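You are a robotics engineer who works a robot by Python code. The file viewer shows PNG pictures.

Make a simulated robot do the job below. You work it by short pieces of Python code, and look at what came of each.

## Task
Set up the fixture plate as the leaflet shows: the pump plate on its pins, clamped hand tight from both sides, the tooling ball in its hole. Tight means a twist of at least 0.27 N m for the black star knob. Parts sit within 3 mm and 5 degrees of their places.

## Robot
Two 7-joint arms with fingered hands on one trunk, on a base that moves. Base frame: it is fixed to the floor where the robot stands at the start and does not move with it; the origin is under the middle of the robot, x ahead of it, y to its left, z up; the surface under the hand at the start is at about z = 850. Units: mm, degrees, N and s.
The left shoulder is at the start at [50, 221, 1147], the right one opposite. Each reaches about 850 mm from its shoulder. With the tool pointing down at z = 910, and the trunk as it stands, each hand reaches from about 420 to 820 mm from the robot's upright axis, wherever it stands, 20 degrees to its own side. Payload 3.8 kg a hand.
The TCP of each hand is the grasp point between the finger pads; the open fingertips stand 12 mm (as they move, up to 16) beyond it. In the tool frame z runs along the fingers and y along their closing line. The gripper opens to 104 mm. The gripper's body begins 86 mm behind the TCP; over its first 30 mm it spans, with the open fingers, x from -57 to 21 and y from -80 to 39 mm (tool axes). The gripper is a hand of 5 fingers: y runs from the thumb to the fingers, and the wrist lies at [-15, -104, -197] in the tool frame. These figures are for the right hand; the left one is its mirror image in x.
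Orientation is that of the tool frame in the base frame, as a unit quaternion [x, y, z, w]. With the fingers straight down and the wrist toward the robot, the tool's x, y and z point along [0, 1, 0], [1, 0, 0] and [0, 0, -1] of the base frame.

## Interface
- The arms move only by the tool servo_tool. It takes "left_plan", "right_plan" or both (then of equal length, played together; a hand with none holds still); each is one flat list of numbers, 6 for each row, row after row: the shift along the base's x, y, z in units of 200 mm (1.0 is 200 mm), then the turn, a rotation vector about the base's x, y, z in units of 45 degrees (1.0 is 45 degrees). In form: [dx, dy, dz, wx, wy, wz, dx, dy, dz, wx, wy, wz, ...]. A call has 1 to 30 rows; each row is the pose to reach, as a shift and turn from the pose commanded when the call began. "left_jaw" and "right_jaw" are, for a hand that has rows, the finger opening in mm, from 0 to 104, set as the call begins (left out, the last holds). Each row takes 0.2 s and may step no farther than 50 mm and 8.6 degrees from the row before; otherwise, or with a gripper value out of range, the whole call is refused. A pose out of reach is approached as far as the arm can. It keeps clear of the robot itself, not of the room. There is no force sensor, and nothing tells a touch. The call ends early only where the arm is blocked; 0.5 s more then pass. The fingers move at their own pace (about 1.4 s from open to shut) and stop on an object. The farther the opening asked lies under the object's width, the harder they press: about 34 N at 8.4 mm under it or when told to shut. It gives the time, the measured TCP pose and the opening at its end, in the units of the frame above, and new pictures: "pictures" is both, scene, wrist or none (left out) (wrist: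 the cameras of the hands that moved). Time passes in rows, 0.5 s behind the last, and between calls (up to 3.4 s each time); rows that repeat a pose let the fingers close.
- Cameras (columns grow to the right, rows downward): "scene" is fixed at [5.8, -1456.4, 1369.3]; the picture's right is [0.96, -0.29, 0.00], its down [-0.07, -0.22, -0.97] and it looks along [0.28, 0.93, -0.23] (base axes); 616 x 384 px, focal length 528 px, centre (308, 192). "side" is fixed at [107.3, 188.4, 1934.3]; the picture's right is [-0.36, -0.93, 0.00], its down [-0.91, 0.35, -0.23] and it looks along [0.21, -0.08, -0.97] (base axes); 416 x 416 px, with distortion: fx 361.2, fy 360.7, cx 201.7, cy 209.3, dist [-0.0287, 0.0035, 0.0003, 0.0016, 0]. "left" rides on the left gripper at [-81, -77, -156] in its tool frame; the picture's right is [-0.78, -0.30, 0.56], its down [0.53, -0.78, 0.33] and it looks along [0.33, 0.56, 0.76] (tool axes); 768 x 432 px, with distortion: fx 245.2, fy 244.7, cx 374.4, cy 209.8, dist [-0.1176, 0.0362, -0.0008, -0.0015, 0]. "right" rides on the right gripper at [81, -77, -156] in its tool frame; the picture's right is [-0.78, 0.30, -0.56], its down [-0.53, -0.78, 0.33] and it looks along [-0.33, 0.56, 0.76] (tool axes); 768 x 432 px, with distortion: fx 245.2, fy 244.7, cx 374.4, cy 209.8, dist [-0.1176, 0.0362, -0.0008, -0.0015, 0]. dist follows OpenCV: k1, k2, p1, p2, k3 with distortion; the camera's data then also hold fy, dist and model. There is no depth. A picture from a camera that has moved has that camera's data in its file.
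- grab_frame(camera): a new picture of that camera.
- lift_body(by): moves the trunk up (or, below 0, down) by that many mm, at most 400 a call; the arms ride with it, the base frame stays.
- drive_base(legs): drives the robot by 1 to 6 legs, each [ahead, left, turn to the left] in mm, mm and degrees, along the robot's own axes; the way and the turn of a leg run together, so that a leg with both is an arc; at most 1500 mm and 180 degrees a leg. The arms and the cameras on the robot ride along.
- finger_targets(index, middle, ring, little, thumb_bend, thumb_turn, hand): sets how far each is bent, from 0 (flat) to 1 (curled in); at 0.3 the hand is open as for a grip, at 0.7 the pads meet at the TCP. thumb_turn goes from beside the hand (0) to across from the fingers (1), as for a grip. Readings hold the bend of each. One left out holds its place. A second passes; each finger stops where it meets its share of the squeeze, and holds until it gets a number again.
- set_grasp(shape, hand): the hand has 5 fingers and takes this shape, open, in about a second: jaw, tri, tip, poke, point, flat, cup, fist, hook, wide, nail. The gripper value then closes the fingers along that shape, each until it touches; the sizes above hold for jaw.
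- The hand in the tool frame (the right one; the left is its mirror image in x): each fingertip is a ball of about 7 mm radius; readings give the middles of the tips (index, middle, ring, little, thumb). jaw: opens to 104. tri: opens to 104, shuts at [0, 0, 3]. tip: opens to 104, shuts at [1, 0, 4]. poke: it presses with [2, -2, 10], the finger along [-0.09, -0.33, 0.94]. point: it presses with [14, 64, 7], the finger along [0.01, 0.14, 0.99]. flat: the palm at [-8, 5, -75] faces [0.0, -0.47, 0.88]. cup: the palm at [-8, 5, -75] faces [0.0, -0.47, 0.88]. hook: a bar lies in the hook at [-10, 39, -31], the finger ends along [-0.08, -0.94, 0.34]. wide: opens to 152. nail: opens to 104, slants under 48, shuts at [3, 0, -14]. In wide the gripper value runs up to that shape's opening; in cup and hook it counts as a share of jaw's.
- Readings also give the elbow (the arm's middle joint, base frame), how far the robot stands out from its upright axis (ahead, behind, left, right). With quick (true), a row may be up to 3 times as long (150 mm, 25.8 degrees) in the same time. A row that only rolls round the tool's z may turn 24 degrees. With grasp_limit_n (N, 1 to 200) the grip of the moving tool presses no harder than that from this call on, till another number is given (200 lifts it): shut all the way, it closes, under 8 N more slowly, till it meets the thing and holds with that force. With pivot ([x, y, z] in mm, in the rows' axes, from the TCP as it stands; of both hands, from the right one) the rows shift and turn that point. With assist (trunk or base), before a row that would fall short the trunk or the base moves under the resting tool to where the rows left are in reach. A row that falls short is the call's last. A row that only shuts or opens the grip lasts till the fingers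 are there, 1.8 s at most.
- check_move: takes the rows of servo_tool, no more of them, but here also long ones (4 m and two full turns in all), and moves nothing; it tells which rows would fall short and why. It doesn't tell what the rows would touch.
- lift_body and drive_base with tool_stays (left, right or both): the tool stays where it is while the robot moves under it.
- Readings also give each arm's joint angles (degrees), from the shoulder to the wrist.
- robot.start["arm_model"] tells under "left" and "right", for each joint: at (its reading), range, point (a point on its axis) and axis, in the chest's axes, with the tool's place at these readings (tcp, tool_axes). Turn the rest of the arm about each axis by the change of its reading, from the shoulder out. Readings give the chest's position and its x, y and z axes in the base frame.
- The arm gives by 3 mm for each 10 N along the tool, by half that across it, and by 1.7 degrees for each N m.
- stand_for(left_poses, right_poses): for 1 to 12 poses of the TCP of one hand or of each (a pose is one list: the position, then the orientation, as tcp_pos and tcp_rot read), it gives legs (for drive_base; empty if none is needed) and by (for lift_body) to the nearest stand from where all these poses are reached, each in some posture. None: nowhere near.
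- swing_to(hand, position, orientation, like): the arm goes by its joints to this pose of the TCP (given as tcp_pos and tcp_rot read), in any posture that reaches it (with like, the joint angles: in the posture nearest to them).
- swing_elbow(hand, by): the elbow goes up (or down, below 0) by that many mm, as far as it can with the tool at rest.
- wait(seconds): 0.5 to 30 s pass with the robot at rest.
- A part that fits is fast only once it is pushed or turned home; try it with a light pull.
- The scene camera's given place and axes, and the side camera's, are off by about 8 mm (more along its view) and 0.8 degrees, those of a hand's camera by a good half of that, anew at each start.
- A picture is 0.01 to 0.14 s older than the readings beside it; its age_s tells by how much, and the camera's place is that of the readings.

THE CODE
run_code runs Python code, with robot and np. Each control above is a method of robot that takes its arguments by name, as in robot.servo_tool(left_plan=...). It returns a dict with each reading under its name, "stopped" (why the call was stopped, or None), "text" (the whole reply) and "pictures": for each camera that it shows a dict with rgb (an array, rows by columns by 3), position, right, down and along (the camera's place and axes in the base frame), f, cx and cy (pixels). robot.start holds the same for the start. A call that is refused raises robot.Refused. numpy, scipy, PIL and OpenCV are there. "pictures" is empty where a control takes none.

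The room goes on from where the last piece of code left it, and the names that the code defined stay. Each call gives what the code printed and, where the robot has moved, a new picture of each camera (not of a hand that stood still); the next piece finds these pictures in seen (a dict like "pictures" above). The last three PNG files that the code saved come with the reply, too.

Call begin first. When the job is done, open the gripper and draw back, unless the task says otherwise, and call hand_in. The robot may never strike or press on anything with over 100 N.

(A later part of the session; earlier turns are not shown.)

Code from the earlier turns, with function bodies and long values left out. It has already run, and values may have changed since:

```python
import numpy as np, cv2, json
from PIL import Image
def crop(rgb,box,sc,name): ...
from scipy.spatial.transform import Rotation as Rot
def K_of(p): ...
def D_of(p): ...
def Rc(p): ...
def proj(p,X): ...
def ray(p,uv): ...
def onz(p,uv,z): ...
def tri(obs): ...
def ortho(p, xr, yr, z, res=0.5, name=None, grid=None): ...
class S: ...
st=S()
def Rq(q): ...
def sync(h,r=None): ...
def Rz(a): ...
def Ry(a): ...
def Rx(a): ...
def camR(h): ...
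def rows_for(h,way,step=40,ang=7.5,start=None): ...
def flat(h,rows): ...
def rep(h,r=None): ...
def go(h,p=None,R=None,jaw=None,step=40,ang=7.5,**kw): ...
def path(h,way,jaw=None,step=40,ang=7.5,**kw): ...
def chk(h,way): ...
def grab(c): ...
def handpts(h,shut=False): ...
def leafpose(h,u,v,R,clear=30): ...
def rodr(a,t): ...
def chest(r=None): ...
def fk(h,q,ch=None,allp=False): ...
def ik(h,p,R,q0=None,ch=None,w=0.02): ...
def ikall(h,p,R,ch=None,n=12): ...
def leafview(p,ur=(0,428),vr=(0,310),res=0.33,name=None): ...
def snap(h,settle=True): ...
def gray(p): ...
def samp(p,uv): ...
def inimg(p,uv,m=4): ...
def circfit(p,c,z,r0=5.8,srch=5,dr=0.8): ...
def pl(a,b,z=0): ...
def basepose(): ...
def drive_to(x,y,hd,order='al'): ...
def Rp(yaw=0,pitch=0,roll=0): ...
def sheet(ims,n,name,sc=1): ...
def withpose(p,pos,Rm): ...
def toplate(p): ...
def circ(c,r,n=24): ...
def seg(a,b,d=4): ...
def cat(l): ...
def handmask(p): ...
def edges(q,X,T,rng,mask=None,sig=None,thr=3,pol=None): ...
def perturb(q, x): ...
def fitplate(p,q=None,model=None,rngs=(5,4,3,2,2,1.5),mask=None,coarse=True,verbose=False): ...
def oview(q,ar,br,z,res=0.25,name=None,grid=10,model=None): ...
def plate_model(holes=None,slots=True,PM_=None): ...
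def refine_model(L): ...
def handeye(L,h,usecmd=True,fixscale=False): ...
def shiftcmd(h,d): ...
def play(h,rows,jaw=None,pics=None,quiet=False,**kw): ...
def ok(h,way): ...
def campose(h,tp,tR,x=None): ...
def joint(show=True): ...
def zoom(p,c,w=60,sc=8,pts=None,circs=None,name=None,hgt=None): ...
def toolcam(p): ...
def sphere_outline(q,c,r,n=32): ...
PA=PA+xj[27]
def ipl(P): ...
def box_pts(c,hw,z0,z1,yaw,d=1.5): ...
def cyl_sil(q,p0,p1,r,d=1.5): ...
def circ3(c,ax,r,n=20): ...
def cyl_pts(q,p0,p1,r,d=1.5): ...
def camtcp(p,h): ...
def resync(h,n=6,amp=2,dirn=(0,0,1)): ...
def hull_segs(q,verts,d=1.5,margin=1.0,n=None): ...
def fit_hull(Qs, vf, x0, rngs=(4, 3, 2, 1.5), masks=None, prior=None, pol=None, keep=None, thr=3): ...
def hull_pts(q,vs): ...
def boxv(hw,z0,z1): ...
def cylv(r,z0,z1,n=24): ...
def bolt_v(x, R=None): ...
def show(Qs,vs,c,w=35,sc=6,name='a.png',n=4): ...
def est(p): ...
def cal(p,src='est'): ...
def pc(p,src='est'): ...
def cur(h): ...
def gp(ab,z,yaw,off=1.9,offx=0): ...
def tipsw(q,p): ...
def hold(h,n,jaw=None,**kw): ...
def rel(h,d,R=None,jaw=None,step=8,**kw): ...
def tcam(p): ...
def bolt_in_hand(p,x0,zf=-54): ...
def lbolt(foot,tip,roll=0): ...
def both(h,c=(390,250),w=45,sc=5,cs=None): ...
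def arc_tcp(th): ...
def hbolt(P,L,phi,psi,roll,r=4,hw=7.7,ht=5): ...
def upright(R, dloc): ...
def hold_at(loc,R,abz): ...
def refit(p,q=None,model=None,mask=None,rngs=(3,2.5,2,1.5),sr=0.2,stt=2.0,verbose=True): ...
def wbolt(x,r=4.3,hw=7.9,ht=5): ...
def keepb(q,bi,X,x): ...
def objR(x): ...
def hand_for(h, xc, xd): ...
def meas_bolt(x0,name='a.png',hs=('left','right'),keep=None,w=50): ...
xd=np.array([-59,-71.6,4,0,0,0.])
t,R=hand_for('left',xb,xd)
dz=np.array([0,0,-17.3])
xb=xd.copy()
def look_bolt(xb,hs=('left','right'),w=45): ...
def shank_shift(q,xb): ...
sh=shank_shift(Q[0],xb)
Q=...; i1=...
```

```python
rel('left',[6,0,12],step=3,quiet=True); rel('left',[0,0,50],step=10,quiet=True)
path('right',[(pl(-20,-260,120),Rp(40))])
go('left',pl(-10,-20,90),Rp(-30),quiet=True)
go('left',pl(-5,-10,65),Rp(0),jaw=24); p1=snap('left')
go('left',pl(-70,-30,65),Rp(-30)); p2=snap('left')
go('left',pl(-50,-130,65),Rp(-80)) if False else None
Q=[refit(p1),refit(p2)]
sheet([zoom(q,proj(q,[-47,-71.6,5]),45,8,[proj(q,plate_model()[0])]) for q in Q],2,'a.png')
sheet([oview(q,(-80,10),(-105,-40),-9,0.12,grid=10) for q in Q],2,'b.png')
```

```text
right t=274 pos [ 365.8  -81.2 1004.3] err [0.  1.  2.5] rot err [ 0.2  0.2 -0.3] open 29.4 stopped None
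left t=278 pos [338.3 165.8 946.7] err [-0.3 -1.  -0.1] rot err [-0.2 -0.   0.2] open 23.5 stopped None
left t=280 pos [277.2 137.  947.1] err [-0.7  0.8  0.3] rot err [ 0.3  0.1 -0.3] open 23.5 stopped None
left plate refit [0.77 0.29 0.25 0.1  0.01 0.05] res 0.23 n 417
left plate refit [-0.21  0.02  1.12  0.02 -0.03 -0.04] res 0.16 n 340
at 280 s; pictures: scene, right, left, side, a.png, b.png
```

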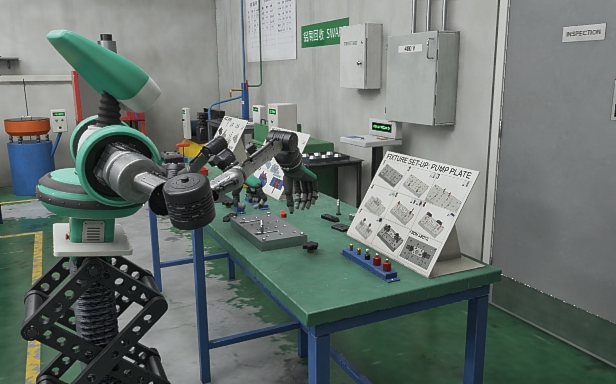

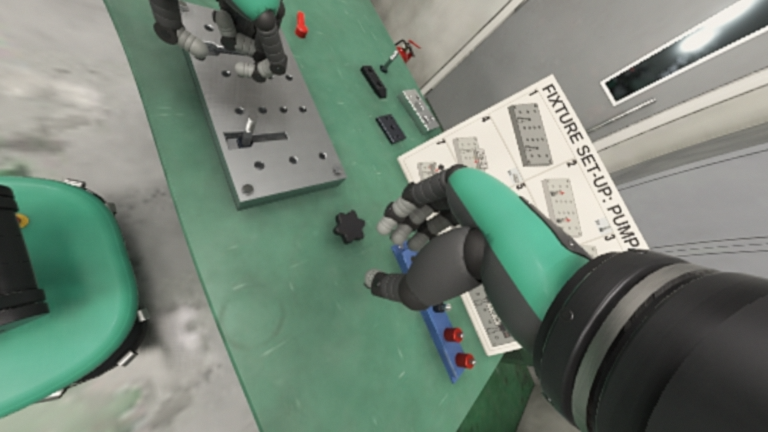

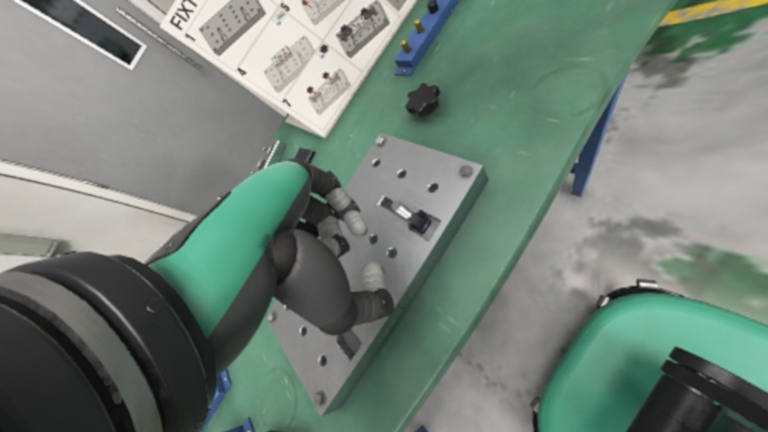

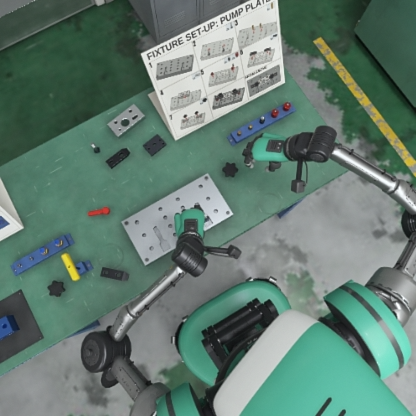

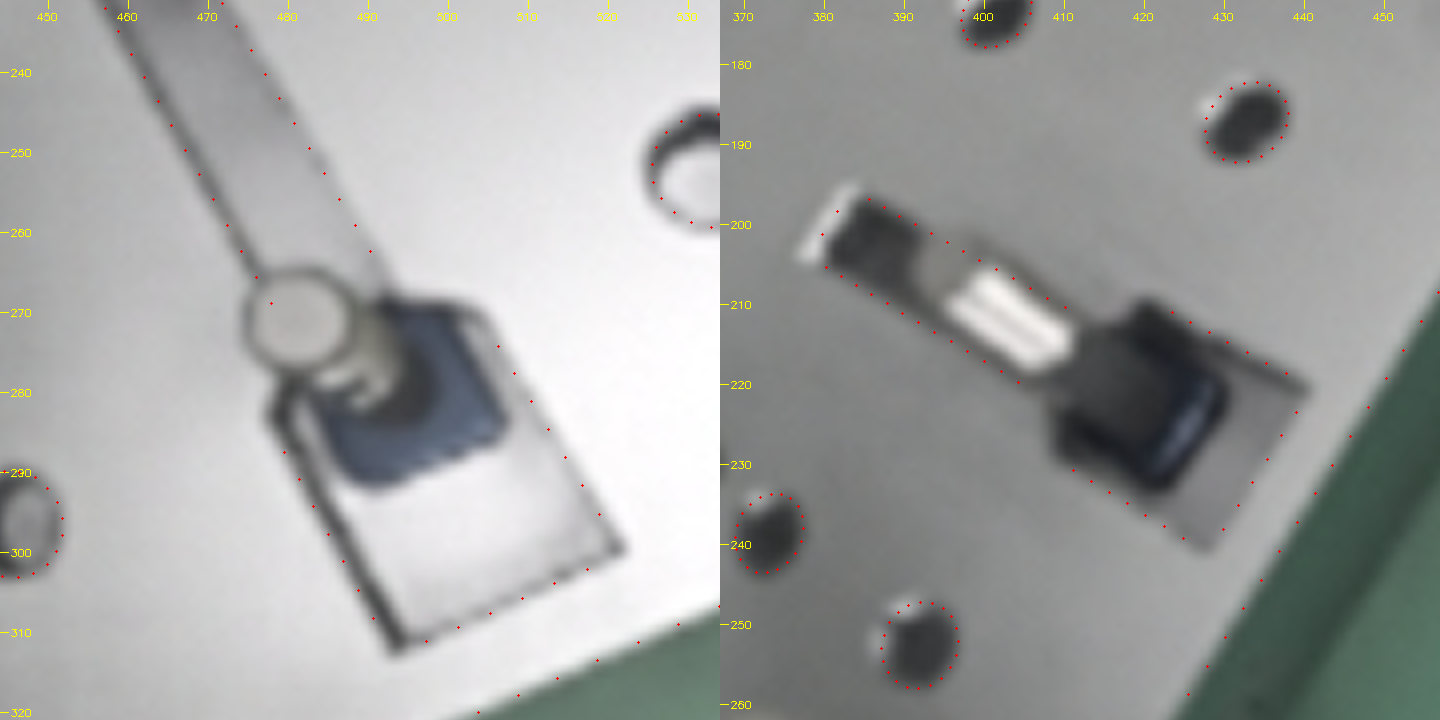

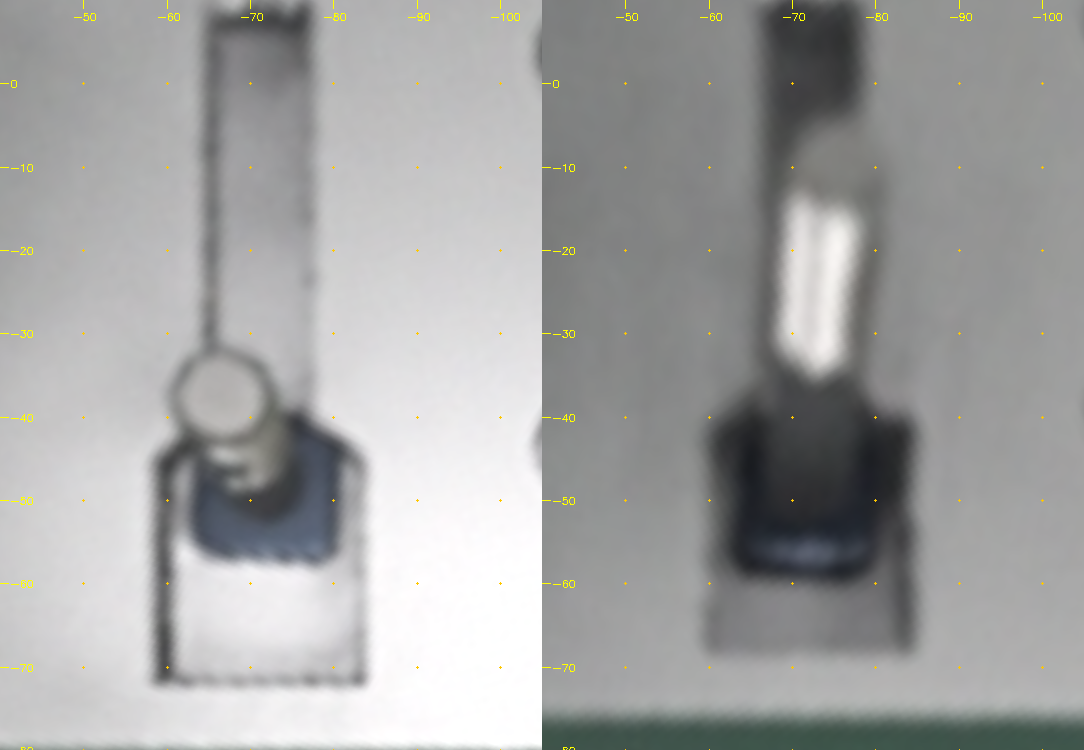

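```python
x,res=fit_hull(Q,lambda x:[wbolt([x[0],x[1],-14,x[2],0,0],4.65,8.3,5.3)[0]],[-48,-71.5,-3],rngs=(2,1.5),pol=1,keep=lambda q,bi,X,x:X[:,0]<-50); print(x,res)
print(tri([(Q[0],(481.3,271)),(Q[1],(395.5,205.5))]))
NP={'left':np.array([-1.2,-2.8,14.6]),'right':np.array([-1.2,2.8,14.6])}
def nail_tcp(h,abz,yaw): return pl(*(np.array(abz,float)-Rz(yaw).apply(NP[h])))
go('left',nail_tcp('left',(-48,-71.5,65),0),Rp(0),jaw=26,quiet=True)
resync('left',4)
go('left',nail_tcp('left',(-48,-71.5,56),0),Rp(0),quiet=True)
p=snap('left'); q=refit(p)
def tcp_from(q):
    # TCP pose in the plate frame from a plate-fitted camera
    h=q['h']; c,Rm=campose(h,np.zeros(3),Rot.identity()); R=Rot.from_matrix(Rc(q).T@Rm); return q['position']-R.apply(c),R
def vsync(q,gain=1.0):
    # take the plate-fitted camera as the truth for the hand's place
    h=q['h']; t,R=tcp_from(q); d=pl(*t)-st.cmd[h][0]; print('vsync',h,Rz(-PA).apply(d)); st.cmd[h]=(st.cmd[h][0]+gain*d,st.cmd[h][1])
vsync(q)
go('left',nail_tcp('left',(-48,-71.5,15),0),Rp(0),step=6)
p=snap('left'); q=refit(p); print(tcp_from(q)[0],cur('left'))
zoom(q,(380,250),50,8,[proj(q,plate_model()[0]),hull_pts(q,wbolt([-48,-71.5,-14,0,0,0])[1])],name='a.png');
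```

```text
[-48.68 -72.28  -3.77] 0.14412557208449145
(array([-47.27, -71.35,  42.04]), [array([-0.,  0.]), array([ 0., -0.])])
resync left [ 0.72 -0.34  1.05  0.24 -0.12 -0.28] sd [0.57 0.41 0.47 0.09 0.04 0.04]
left plate refit [ 0.53 -0.83  1.05 -0.02 -0.    0.02] res 0.16 n 244
vsync left [ 0.36 -0.26  0.82]
left t=287 pos [307.6 101.9 879. ] err [ 0.3 -0.  -3.2] rot err [-0.2  0.1  0.2] open 25.3 stopped None
left plate refit [-0.17 -0.51  0.53  0.   -0.01  0.02] res 0.15 n 165
[-47.34 -69.4   -1.38] [-46.8 -68.7   0.4]
at 288 s; pictures: scene, left, side, a.png
```

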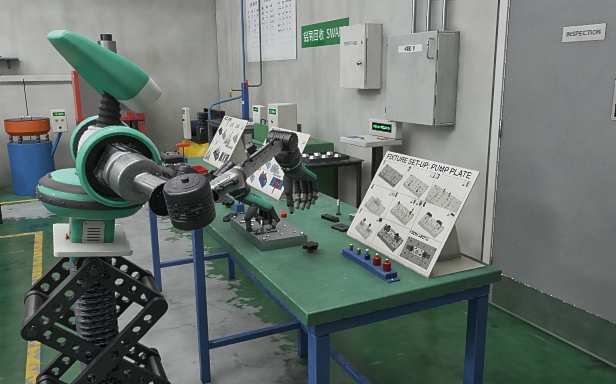

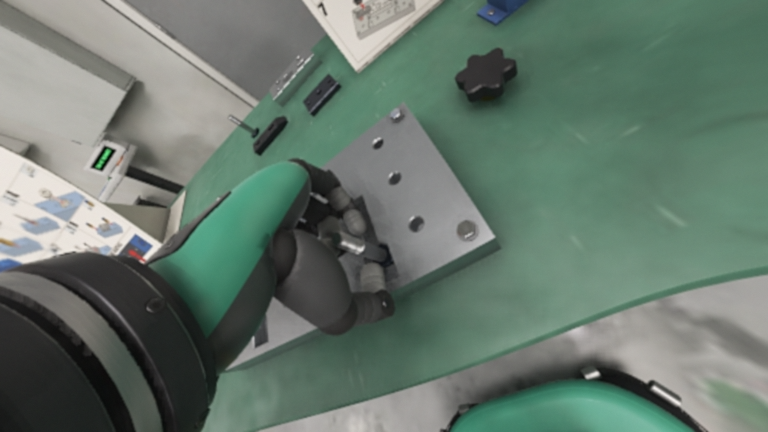

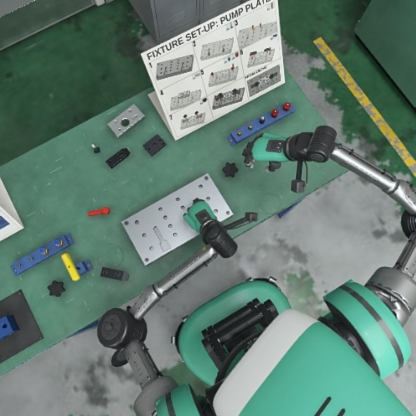

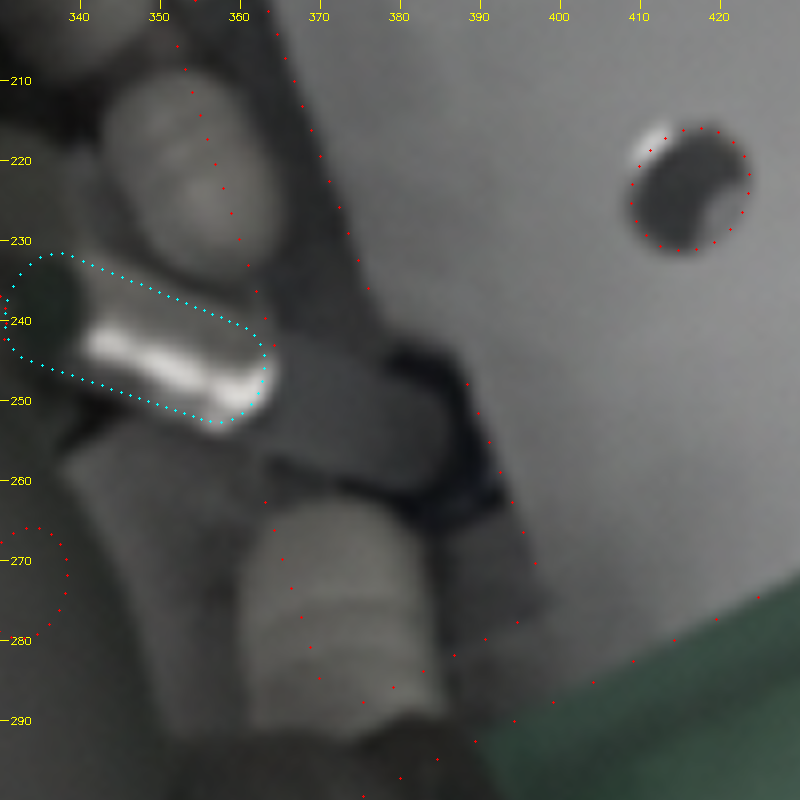

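```python
rel('left',[0.3,0.5,0],quiet=True)
hold('left',9,jaw=0,grasp_limit_n=5)
def lk(h,xb,w=45,sc=6):
    p=snap(h,False); q=refit(p,verbose=False); print('tcp',tcp_from(q)[0],'open',st.last[h+'_opening'],p['tips'][[0,4]].ravel())
    return zoom(q,(375 if h=='left' else 395,250),w,sc,[proj(q,plate_model()[0])]+[hull_pts(q,v) for v in wbolt(xb,4.65,8.3,5.3)])
xb=np.array([-48,-71.5,-14,0,0,0.]); ims=[lk('left',xb)]
rel('left',[7,0,0],step=1.5,quiet=True); xb[0]+=7; ims.append(lk('left',xb))
rel('left',[8,0,0],step=1.5,quiet=True); xb[0]+=8; ims.append(lk('left',xb))
sheet(ims,3,'a.png',0.9)
```

```text
left t=291 pos [307.5 101.8 879. ] err [ 0.  -0.7 -3.2] rot err [-0.2  0.1  0.2] open 4.7 stopped None
tcp [-47.31 -69.44  -1.47] open 4.7 [ -4.1   7.9 -13.3  -2.5 -12.8 -15.1]
tcp [-40.73 -68.88  -0.85] open 3.9 [ -4.1   7.9 -13.3  -2.5 -12.8 -15.1]
tcp [-37.87 -68.93   0.39] open 3.7 [ -4.    5.9 -13.4  -3.2 -14.9 -13.7]
at 294 s; pictures: scene, left, side, a.png
```

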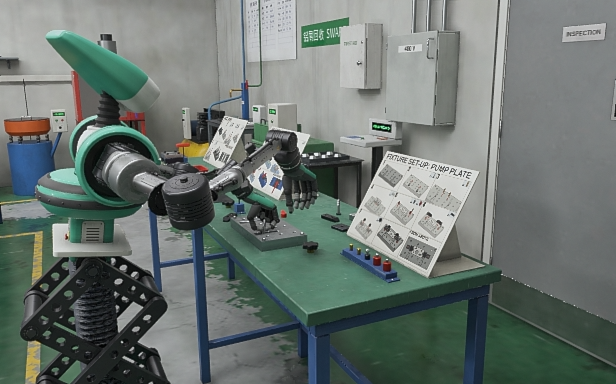

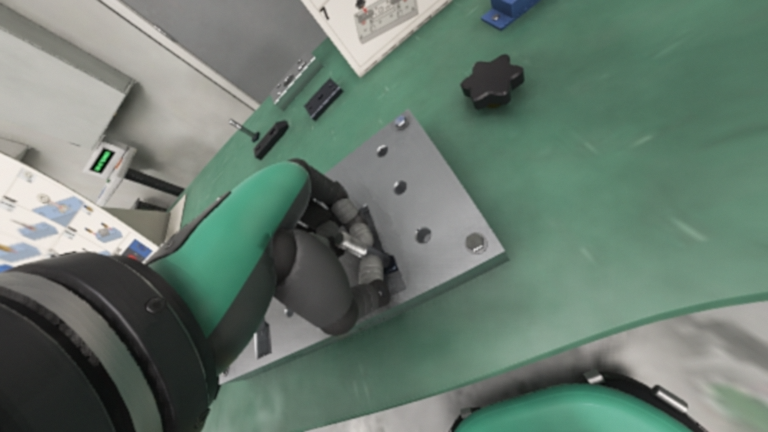

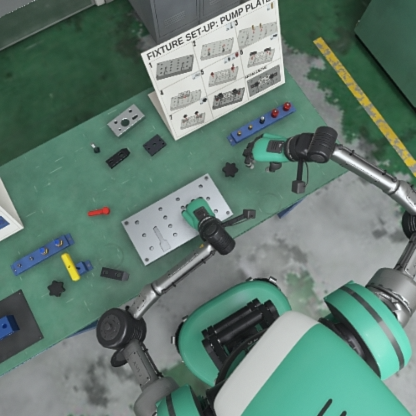

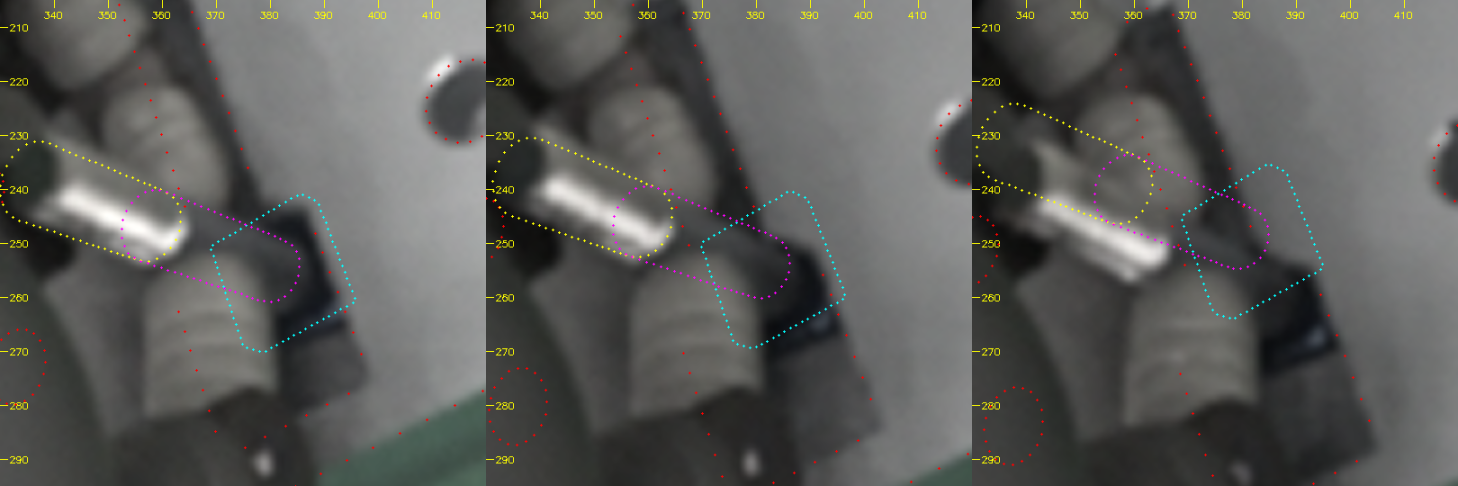

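```python
rel('left',[-8,0,0],step=2,quiet=True); xb[0]-=8; ims=[lk('left',xb,40,8)]
hold('left',4,jaw=22,quiet=True); ims.append(lk('left',xb,40,8))
sheet(ims,2,'a.png')
```

```text
tcp [-39.76 -68.99   0.33] open 3.8 [ -4.2   7.  -13.2  -3.8 -12.6 -14.6]
tcp [-40.03 -68.62  -0.55] open 21.7 [ -3.4  17.6 -12.9  -2.6 -19.5 -15.5]
at 297 s; pictures: scene, left, side, a.png
```

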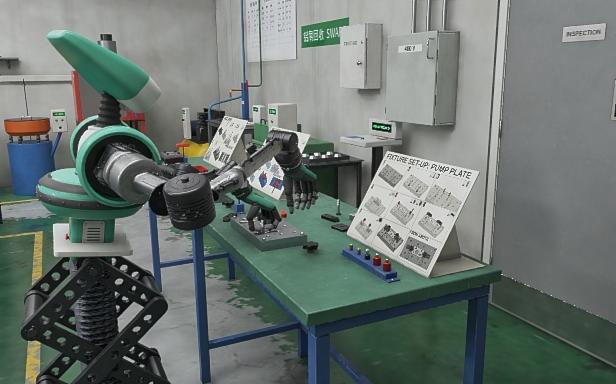

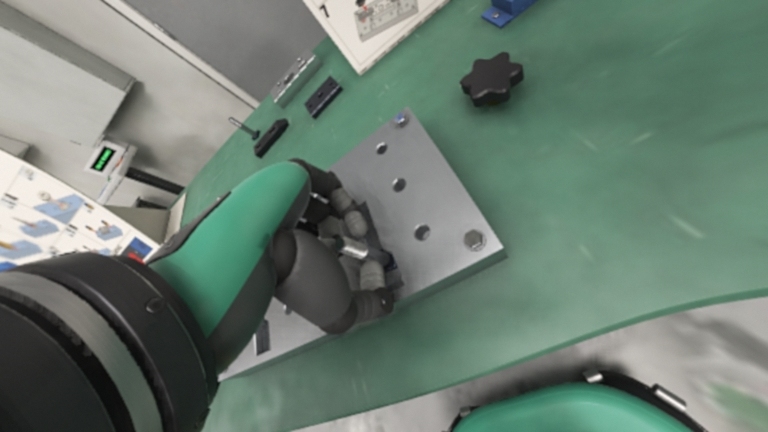

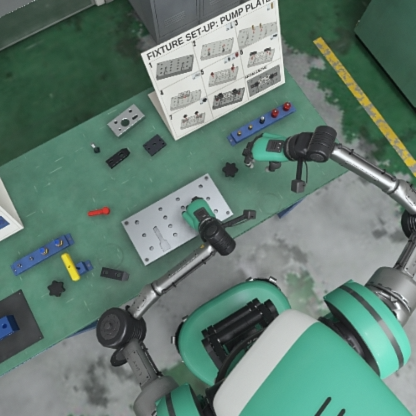

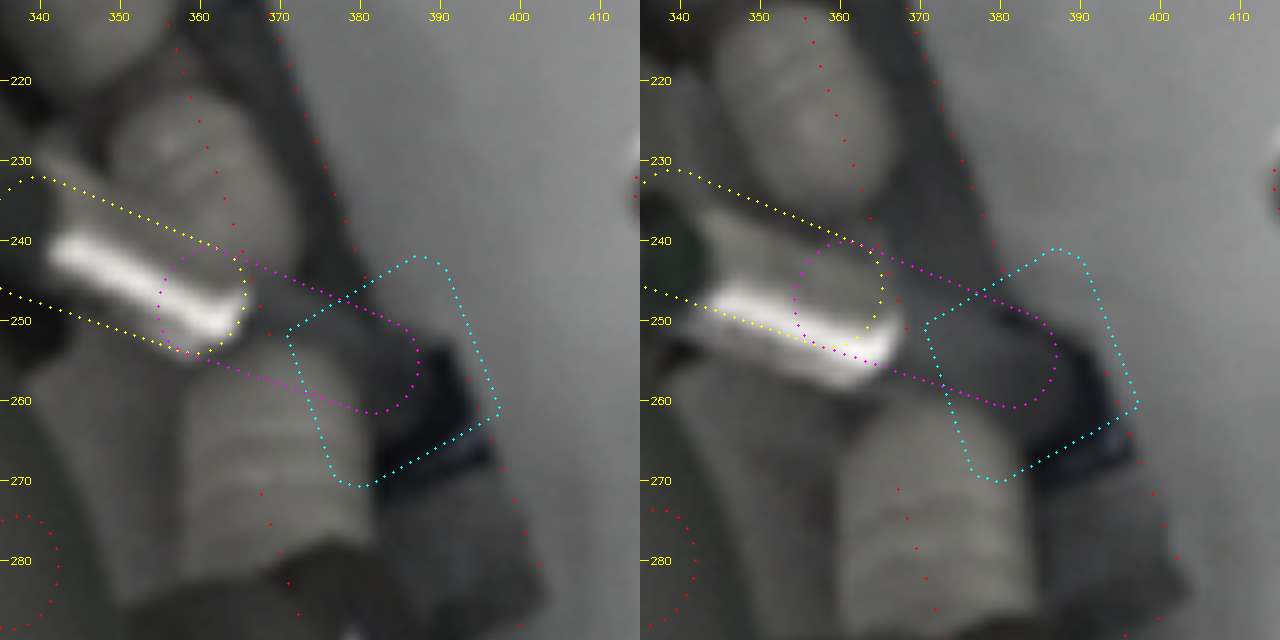

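```python
hold('left',3,jaw=28,quiet=True)
rel('left',[-3,0,0],quiet=True); rel('left',[0,0,70],step=8,quiet=True)
go('left',pl(0,0,80),Rp(-20),quiet=True); pa=snap('left')
way=[(pl(40,10,80),Rp(-70,-20)),(pl(40,0,45),Rp(-90,-40))]
if ok('left',way):
    path('left',way); p=snap('left'); q=refit(p); print(q['position'])
    def bright(q,g=0.6,lo=0,hi=160):
        q=dict(q); q['rgb']=(255*np.clip((q['rgb']-float(lo))/(hi-lo),0,1)**g).astype(np.uint8); return q
    def front(q,a,br,zr,res=0.08):
        bs=np.arange(br[1],br[0],-res); zs=np.arange(zr[1],zr[0],-res); Bv,Z=np.meshgrid(bs,zs)
        uv=proj(q,np.stack([np.full_like(Bv,a),Bv,Z],-1)).astype(np.float32); im=cv2.remap(q['rgb'],uv[...,0],uv[...,1],cv2.INTER_CUBIC)
        for b in np.arange(np.ceil(br[0]/5)*5,br[1],5): cv2.line(im,(int((br[1]-b)/res),0),(int((br[1]-b)/res),8),(255,255,0)); cv2.putText(im,'%d'%b,(int((br[1]-b)/res)-10,20),0,.4,(255,255,0))
        for z in np.arange(np.ceil(zr[0]/5)*5,zr[1],5): cv2.line(im,(0,int((zr[1]-z)/res)),(8,int((zr[1]-z)/res)),(255,255,0)); cv2.putText(im,'%d'%z,(10,int((zr[1]-z)/res)+4),0,.4,(255,255,0))
        return im
    Image.fromarray(front(bright(q),-41,(45,98),(-25,25),0.06)).save('a.png')
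    qa=refit(pa); oview(qa,(-75,-20),(-100,-45),-9,0.08,'b.png',5)
```

```text
left t=306 pos [380.9 183.7 925.2] err [-0.4 -0.5 -1.6] rot err [0.  0.4 0.3] open 28.1 stopped None
left plate refit [-0.56  0.1  -1.24  0.03 -0.09 -0.19] res 0.30 n 495
[-119.15   76.61  111.12]
left plate refit [-0.65  0.23  0.32  0.05 -0.01  0.05] res 0.23 n 473
at 306 s; pictures: scene, left, side, a.png, b.png
```

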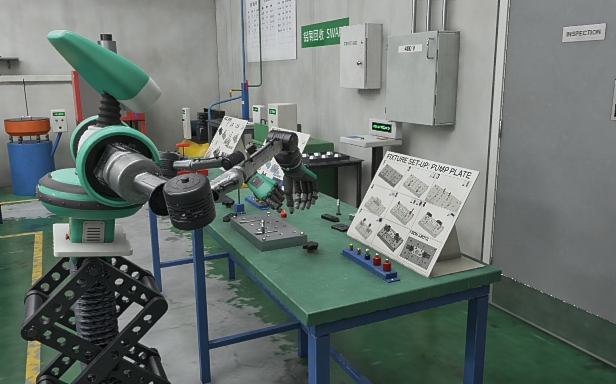

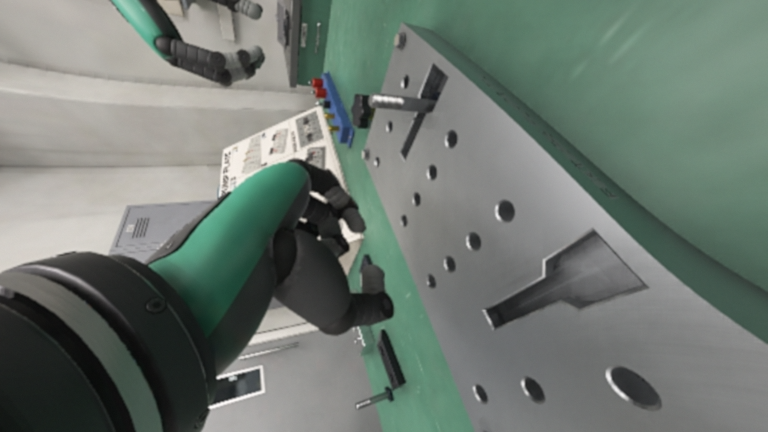

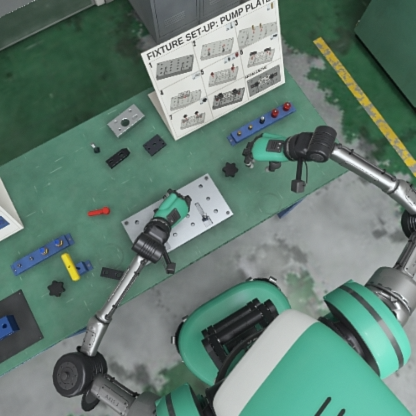

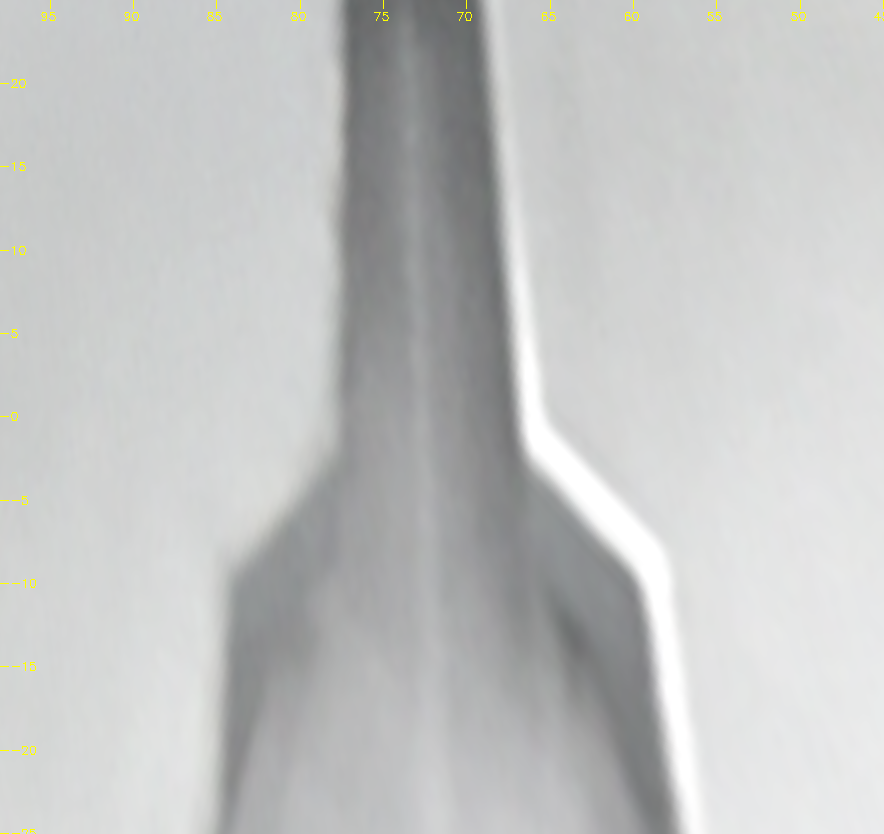

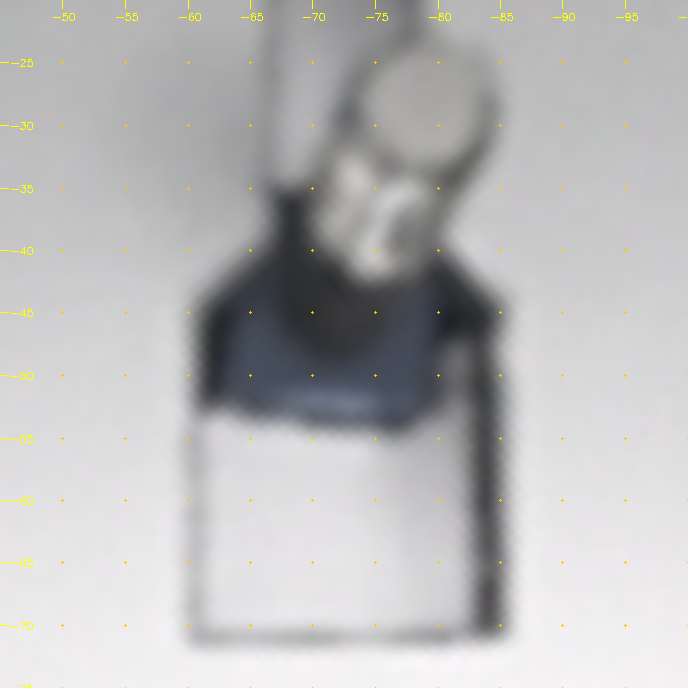

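```python
def head_fit(Q,x0,amax=None):
    x,res=fit_hull(Q,lambda x:[wbolt([x[0],x[1],-14,x[2],0,0],4.65,8.3,5.3)[0]],x0,rngs=(2,1.5),pol=1,keep=lambda q,bi,X,x:X[:,0]<x[0]-3,prior=[0,.3,0]); print('head',x,round(res,2)); return x
xh=head_fit([qa],[-45,-71.5,-7]); print(onz(qa,proj(qa,[-28.5,-79,-9]),43))
path('left',[(pl(20,0,90),Rp(-50,-10)),(nail_tcp('left',(-45,-71.5,75),-7),Rp(-7))],jaw=26,quiet=True)
go('left',nail_tcp('left',(-45,-71.5,56),-7),Rp(-7),quiet=True); q=refit(snap('left')); vsync(q)
go('left',nail_tcp('left',(-45,-71.5,15),-7),Rp(-7),step=6,quiet=True); q=refit(snap('left')); vsync(q)
go('left',nail_tcp('left',(-45,-71.5,14),-7),Rp(-7),step=6,quiet=True)
hold('left',9,jaw=0,grasp_limit_n=5,quiet=True)
xb=np.array([-45,-71.5,-14,-7,0,0.]); ims=[lk('left',xb,40,8)]
path('left',[(nail_tcp('left',(-53,-71.6,14),-7),Rp(-7),1.5),(nail_tcp('left',(-53,-71.6,14),1),Rp(1))],ang=2,quiet=True)
xb=np.array([-53,-71.6,-14,0,0,0.]); ims.append(lk('left',xb,40,8))
sheet(ims,2,'a.png')
```

```text
head [-45.03 -72.54  -5.41] 0.11
[-43.53 -71.83  43.  ]
left plate refit [ 0.57  0.36  1.11  0.   -0.02  0.  ] res 0.21 n 283
vsync left [1.19 0.51 0.69]
left plate refit [-0.68 -0.93 -0.04  0.01 -0.   -0.06] res 0.15 n 201
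vsync left [-2.56 -0.1  -1.71]
tcp [-43.89 -70.04  -1.79] open 4.7 [ -4.4   7.9 -12.7  -3.5 -12.  -15. ]
tcp [-51.13 -69.88  -1.01] open 4.7 [ -4.4   7.9 -12.7  -3.5 -12.  -15. ]
at 319 s; pictures: scene, left, side, a.png
```

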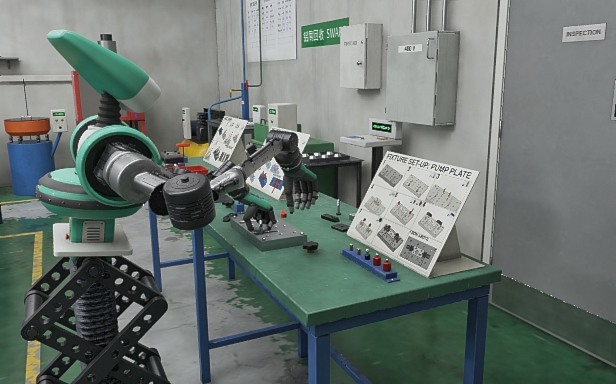

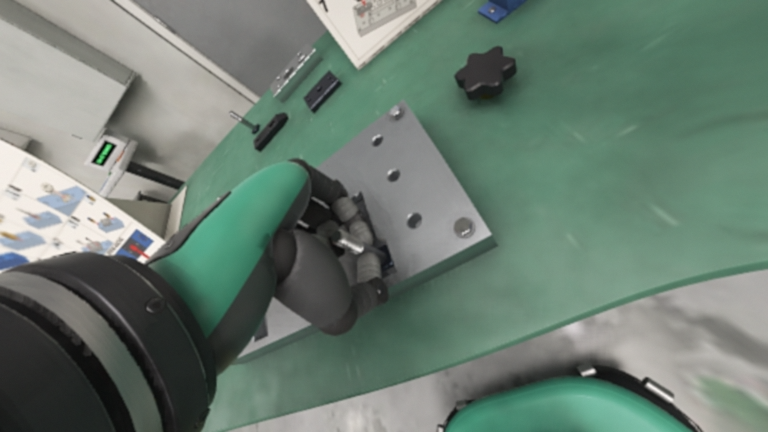

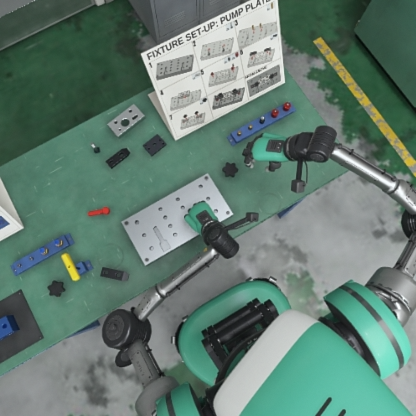

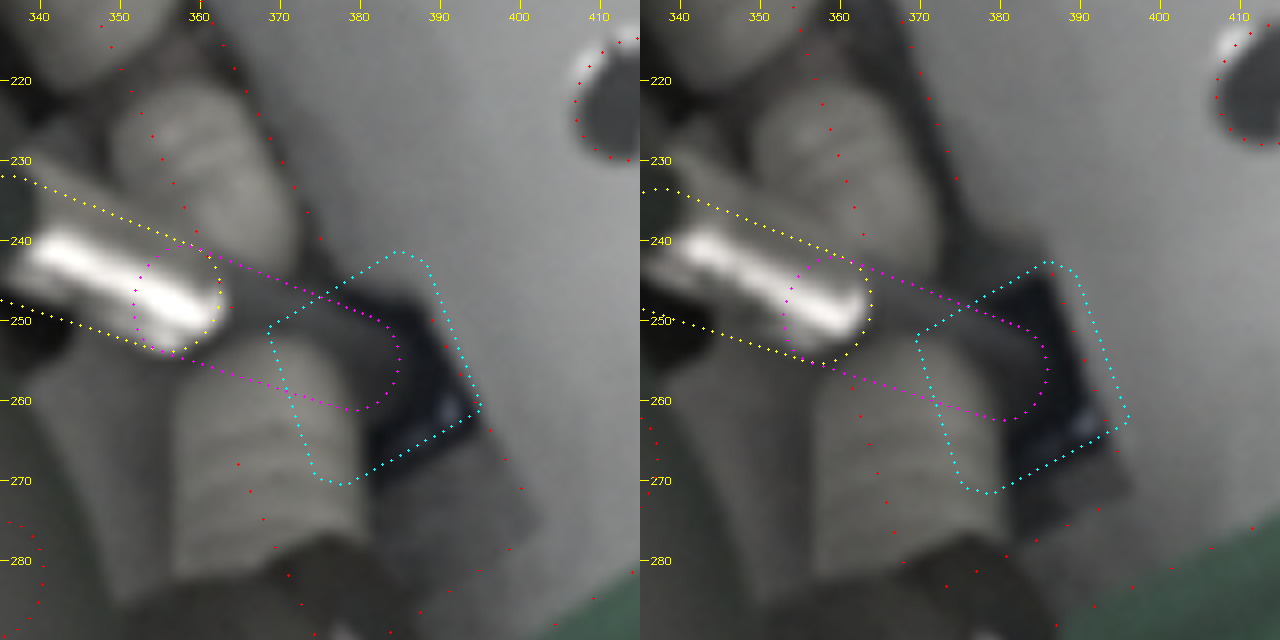

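```python
wr=[(pl(0,-205,50),Rp(70,0,25))]
if ok('right',wr):
    path('right',wr)
    Q=[refit(snap('left')),refit(snap('right'))]
    sheet([zoom(q,proj(q,xb[:3]+[0,0,25]),45,8,[proj(q,plate_model()[0])]+[hull_pts(q,v) for v in wbolt(xb,4.65,8.3,5.3)]) for q in Q],2,'a.png')
```

```text
right t=321 pos [377.3 -24.7 933.2] err [ 1.  -0.1  1.4] rot err [-0.  -0.3  0.1] open 29.4 stopped None
left plate refit [ 0.64 -0.83  0.03  0.02 -0.01  0.  ] res 0.13 n 156
right plate refit [ 0.36 -0.96  0.07  0.03 -0.07 -0.02] res 0.31 n 401
at 322 s; pictures: scene, right, side, a.png
```

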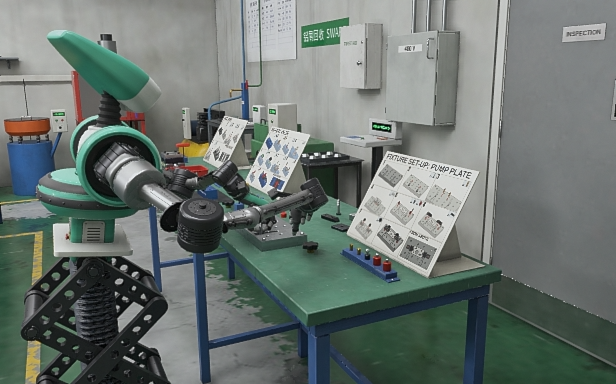

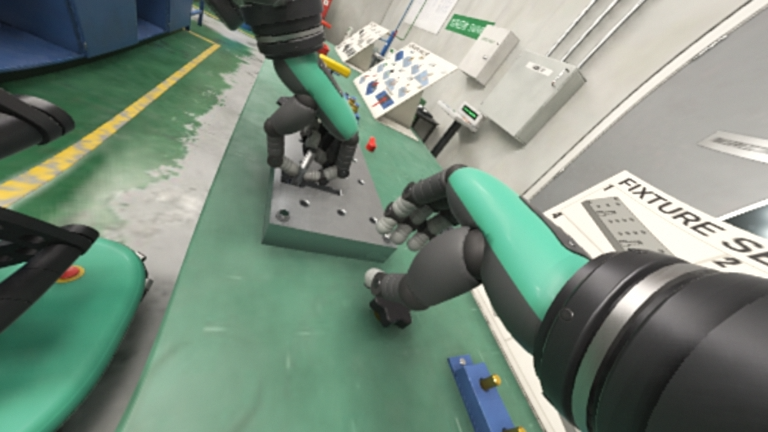

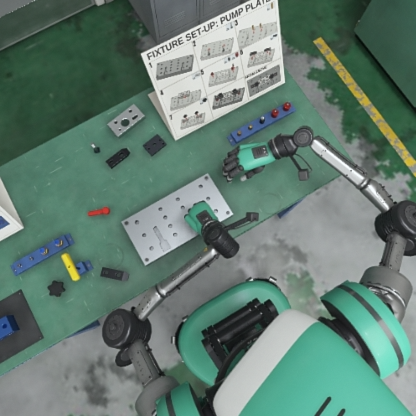

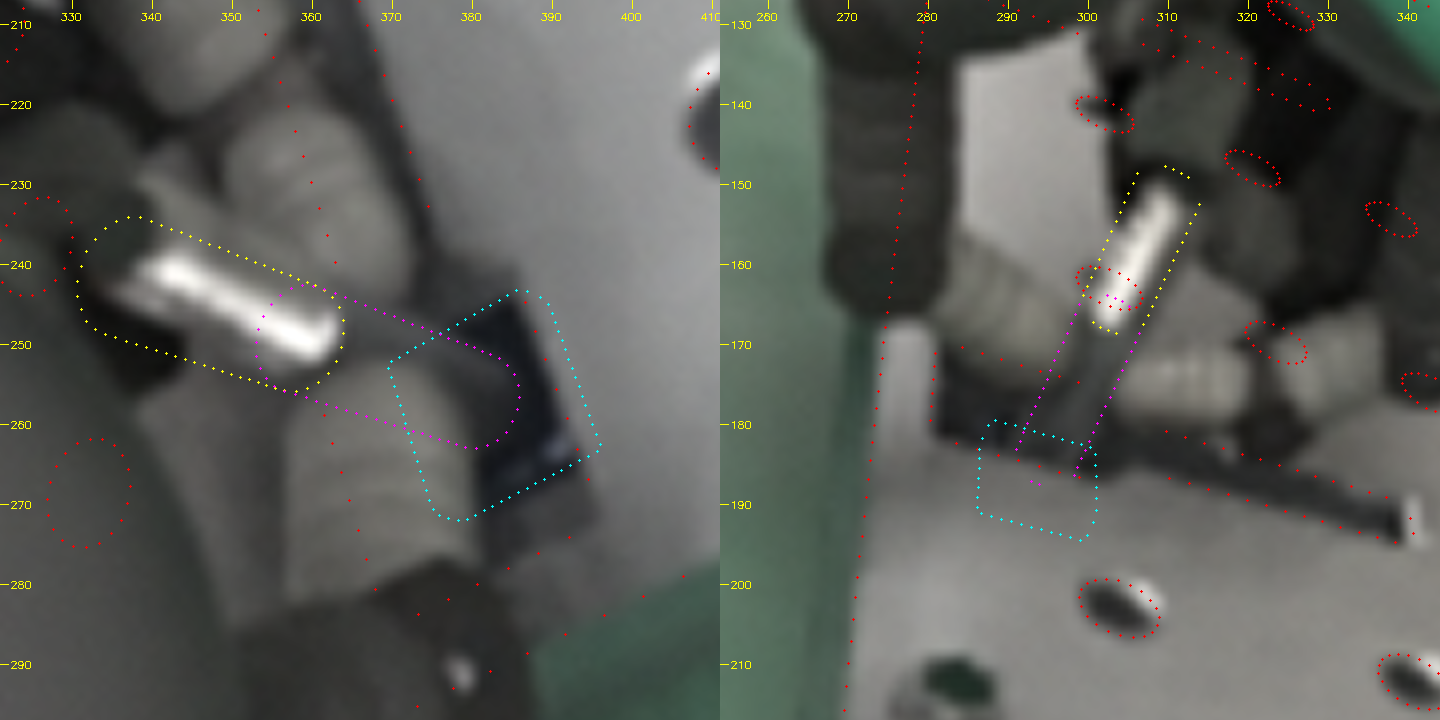

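```python
hold('left',4,jaw=26,quiet=True)
rel('left',[0,1.5,5],quiet=True); rel('left',[0,0,60],step=8,quiet=True)
go('left',pl(-15,0,62),Rp(-8),quiet=True); qa=refit(snap('left')); print(qa['position'])
xh=head_fit([qa],[-53,-72.5,0])
qr=refit(snap('right'))
x,res=fit_hull([qa],lambda x:[wbolt([x[0],x[1],-14,x[2],0,0],4.65,x[3],5.3)[0]],np.r_[xh,8.3],rngs=(2,1.5),pol=1,keep=lambda q,bi,X,x:X[:,0]<x[0]+4); print(x,res)
sheet([oview(qa,(-75,-25),(-97,-47),-9,0.08,None,5),zoom(qa,proj(qa,[-53,-72,0]),26,12,[hull_pts(qa,v) for v in wbolt([x[0],x[1],-14,x[2],0,0],4.65,x[3],5.3)])[:624,:624].copy()] if False else [oview(qa,(-75,-25),(-97,-47),-9,0.08,None,5)[:624,:624],zoom(qa,proj(qa,[-53,-72,0]),26,12,[hull_pts(qa,v) for v in wbolt([x[0],x[1],-14,x[2],0,0],4.65,x[3],5.3)])],2,'a.png')
```

```text
left plate refit [ 0.76 -0.15 -0.78  0.08 -0.03  0.09] res 0.24 n 405
[-98.88 -67.88 214.88]
head [-53.28 -71.8    5.15] 0.19
right plate refit [ 0.45 -0.3  -0.37  0.04 -0.07 -0.14] res 0.28 n 514
[-52.77 -71.61   4.76   8.81] 0.075136103337168
at 328 s; pictures: scene, left, side, a.png
```

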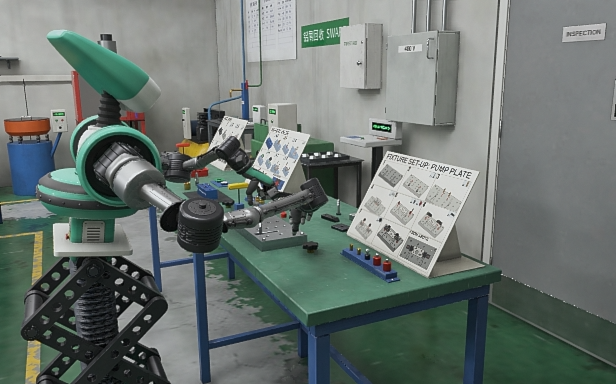

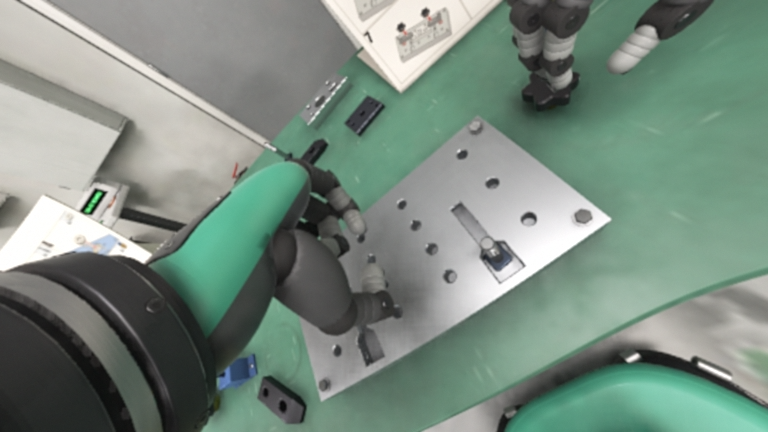

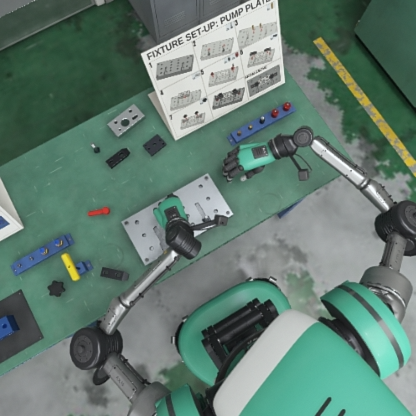

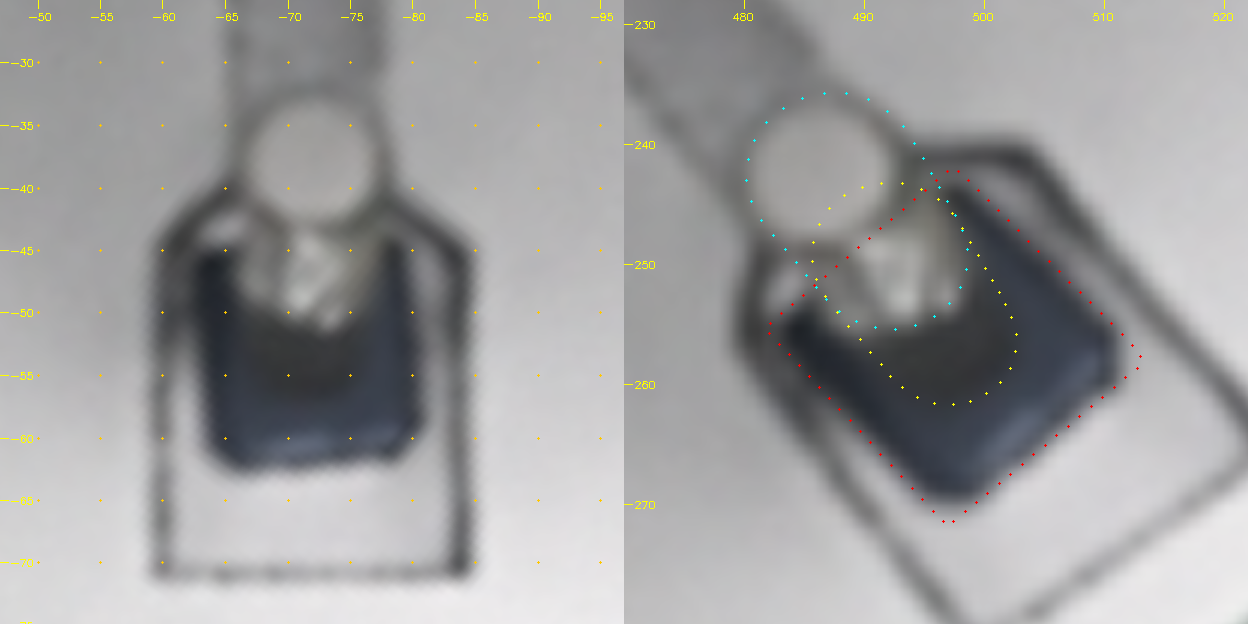

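```python
NP['left']=np.array([-1.7,-3.3,14.3])
def servo_to(h,t,R,step=6,n=2,tol=0.4,model=None,mask=None):
    go(h,t,R,step=step,quiet=True)
    for i in range(n):
        q=refit(snap(h),verbose=False,model=model,mask=mask); e=pl(*tcp_from(q)[0])-t; print('  servo err',Rz(-PA).apply(e))
        if np.abs(e).max()<tol: break
        st.cmd[h]=(t+e,st.cmd[h][1]); go(h,t,R,step=step,quiet=True)
    return q
go('left',nail_tcp('left',(-52.8,-71.6,62),4.8),Rp(4.8),quiet=True)
servo_to('left',nail_tcp('left',(-52.8,-71.6,20),4.8),Rp(4.8),n=3)
hold('left',9,jaw=0,grasp_limit_n=5,quiet=True)
go('left',nail_tcp('left',(-52.8,-71.6,20.3),0),Rp(0),ang=1.5,quiet=True)
def lk2(xb,w=32,sc=7):
    Q=[refit(snap(h,False),verbose=False) for h in('left','right')]; t=tcp_from(Q[0])[0]; print('tcp',t,'lag',t-cur('left'),'open',st.last['left_opening'],Q[0]['tips'][[0,4]].ravel())
    return t-cur('left'),[zoom(q,proj(q,xb[:3]+[0,0,25]),w,sc,[proj(q,plate_model()[0])]+[hull_pts(q,v) for v in wbolt(xb,4.8,8.5,5.3)]) for q in Q]
xb=np.array([-52.8,-71.6,-14,0,0,0.]); lag,i=lk2(xb); ims=[i]
for d in(8,4):
    rel('left',[d,0,0],step=1.5,quiet=True); xb[0]+=d; lag,i=lk2(xb); ims.append(i)
    if lag[0]<-2: break
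sheet([i[0] for i in ims]+[i[1] for i in ims],len(ims),'a.png')
```

```text
servo err [ 0.69 -0.23 -0.15]
  servo err [-0.12  0.13 -0.03]
tcp [-51.59 -68.28   5.86] lag [-0.49  0.02 -0.14] open 3.5 [ -4.4   6.3 -13.1  -3.4 -12.8 -15.2]
tcp [-43.96 -68.82   5.61] lag [-0.86 -0.52 -0.39] open 3.4 [ -4.4   6.3 -13.1  -3.4 -12.8 -15.2]
tcp [-40.04 -68.73   5.46] lag [-0.94 -0.43 -0.54] open 3.4 [ -4.4   6.3 -13.1  -2.1 -13.  -14.2]
at 339 s; pictures: scene, left, side, a.png
```

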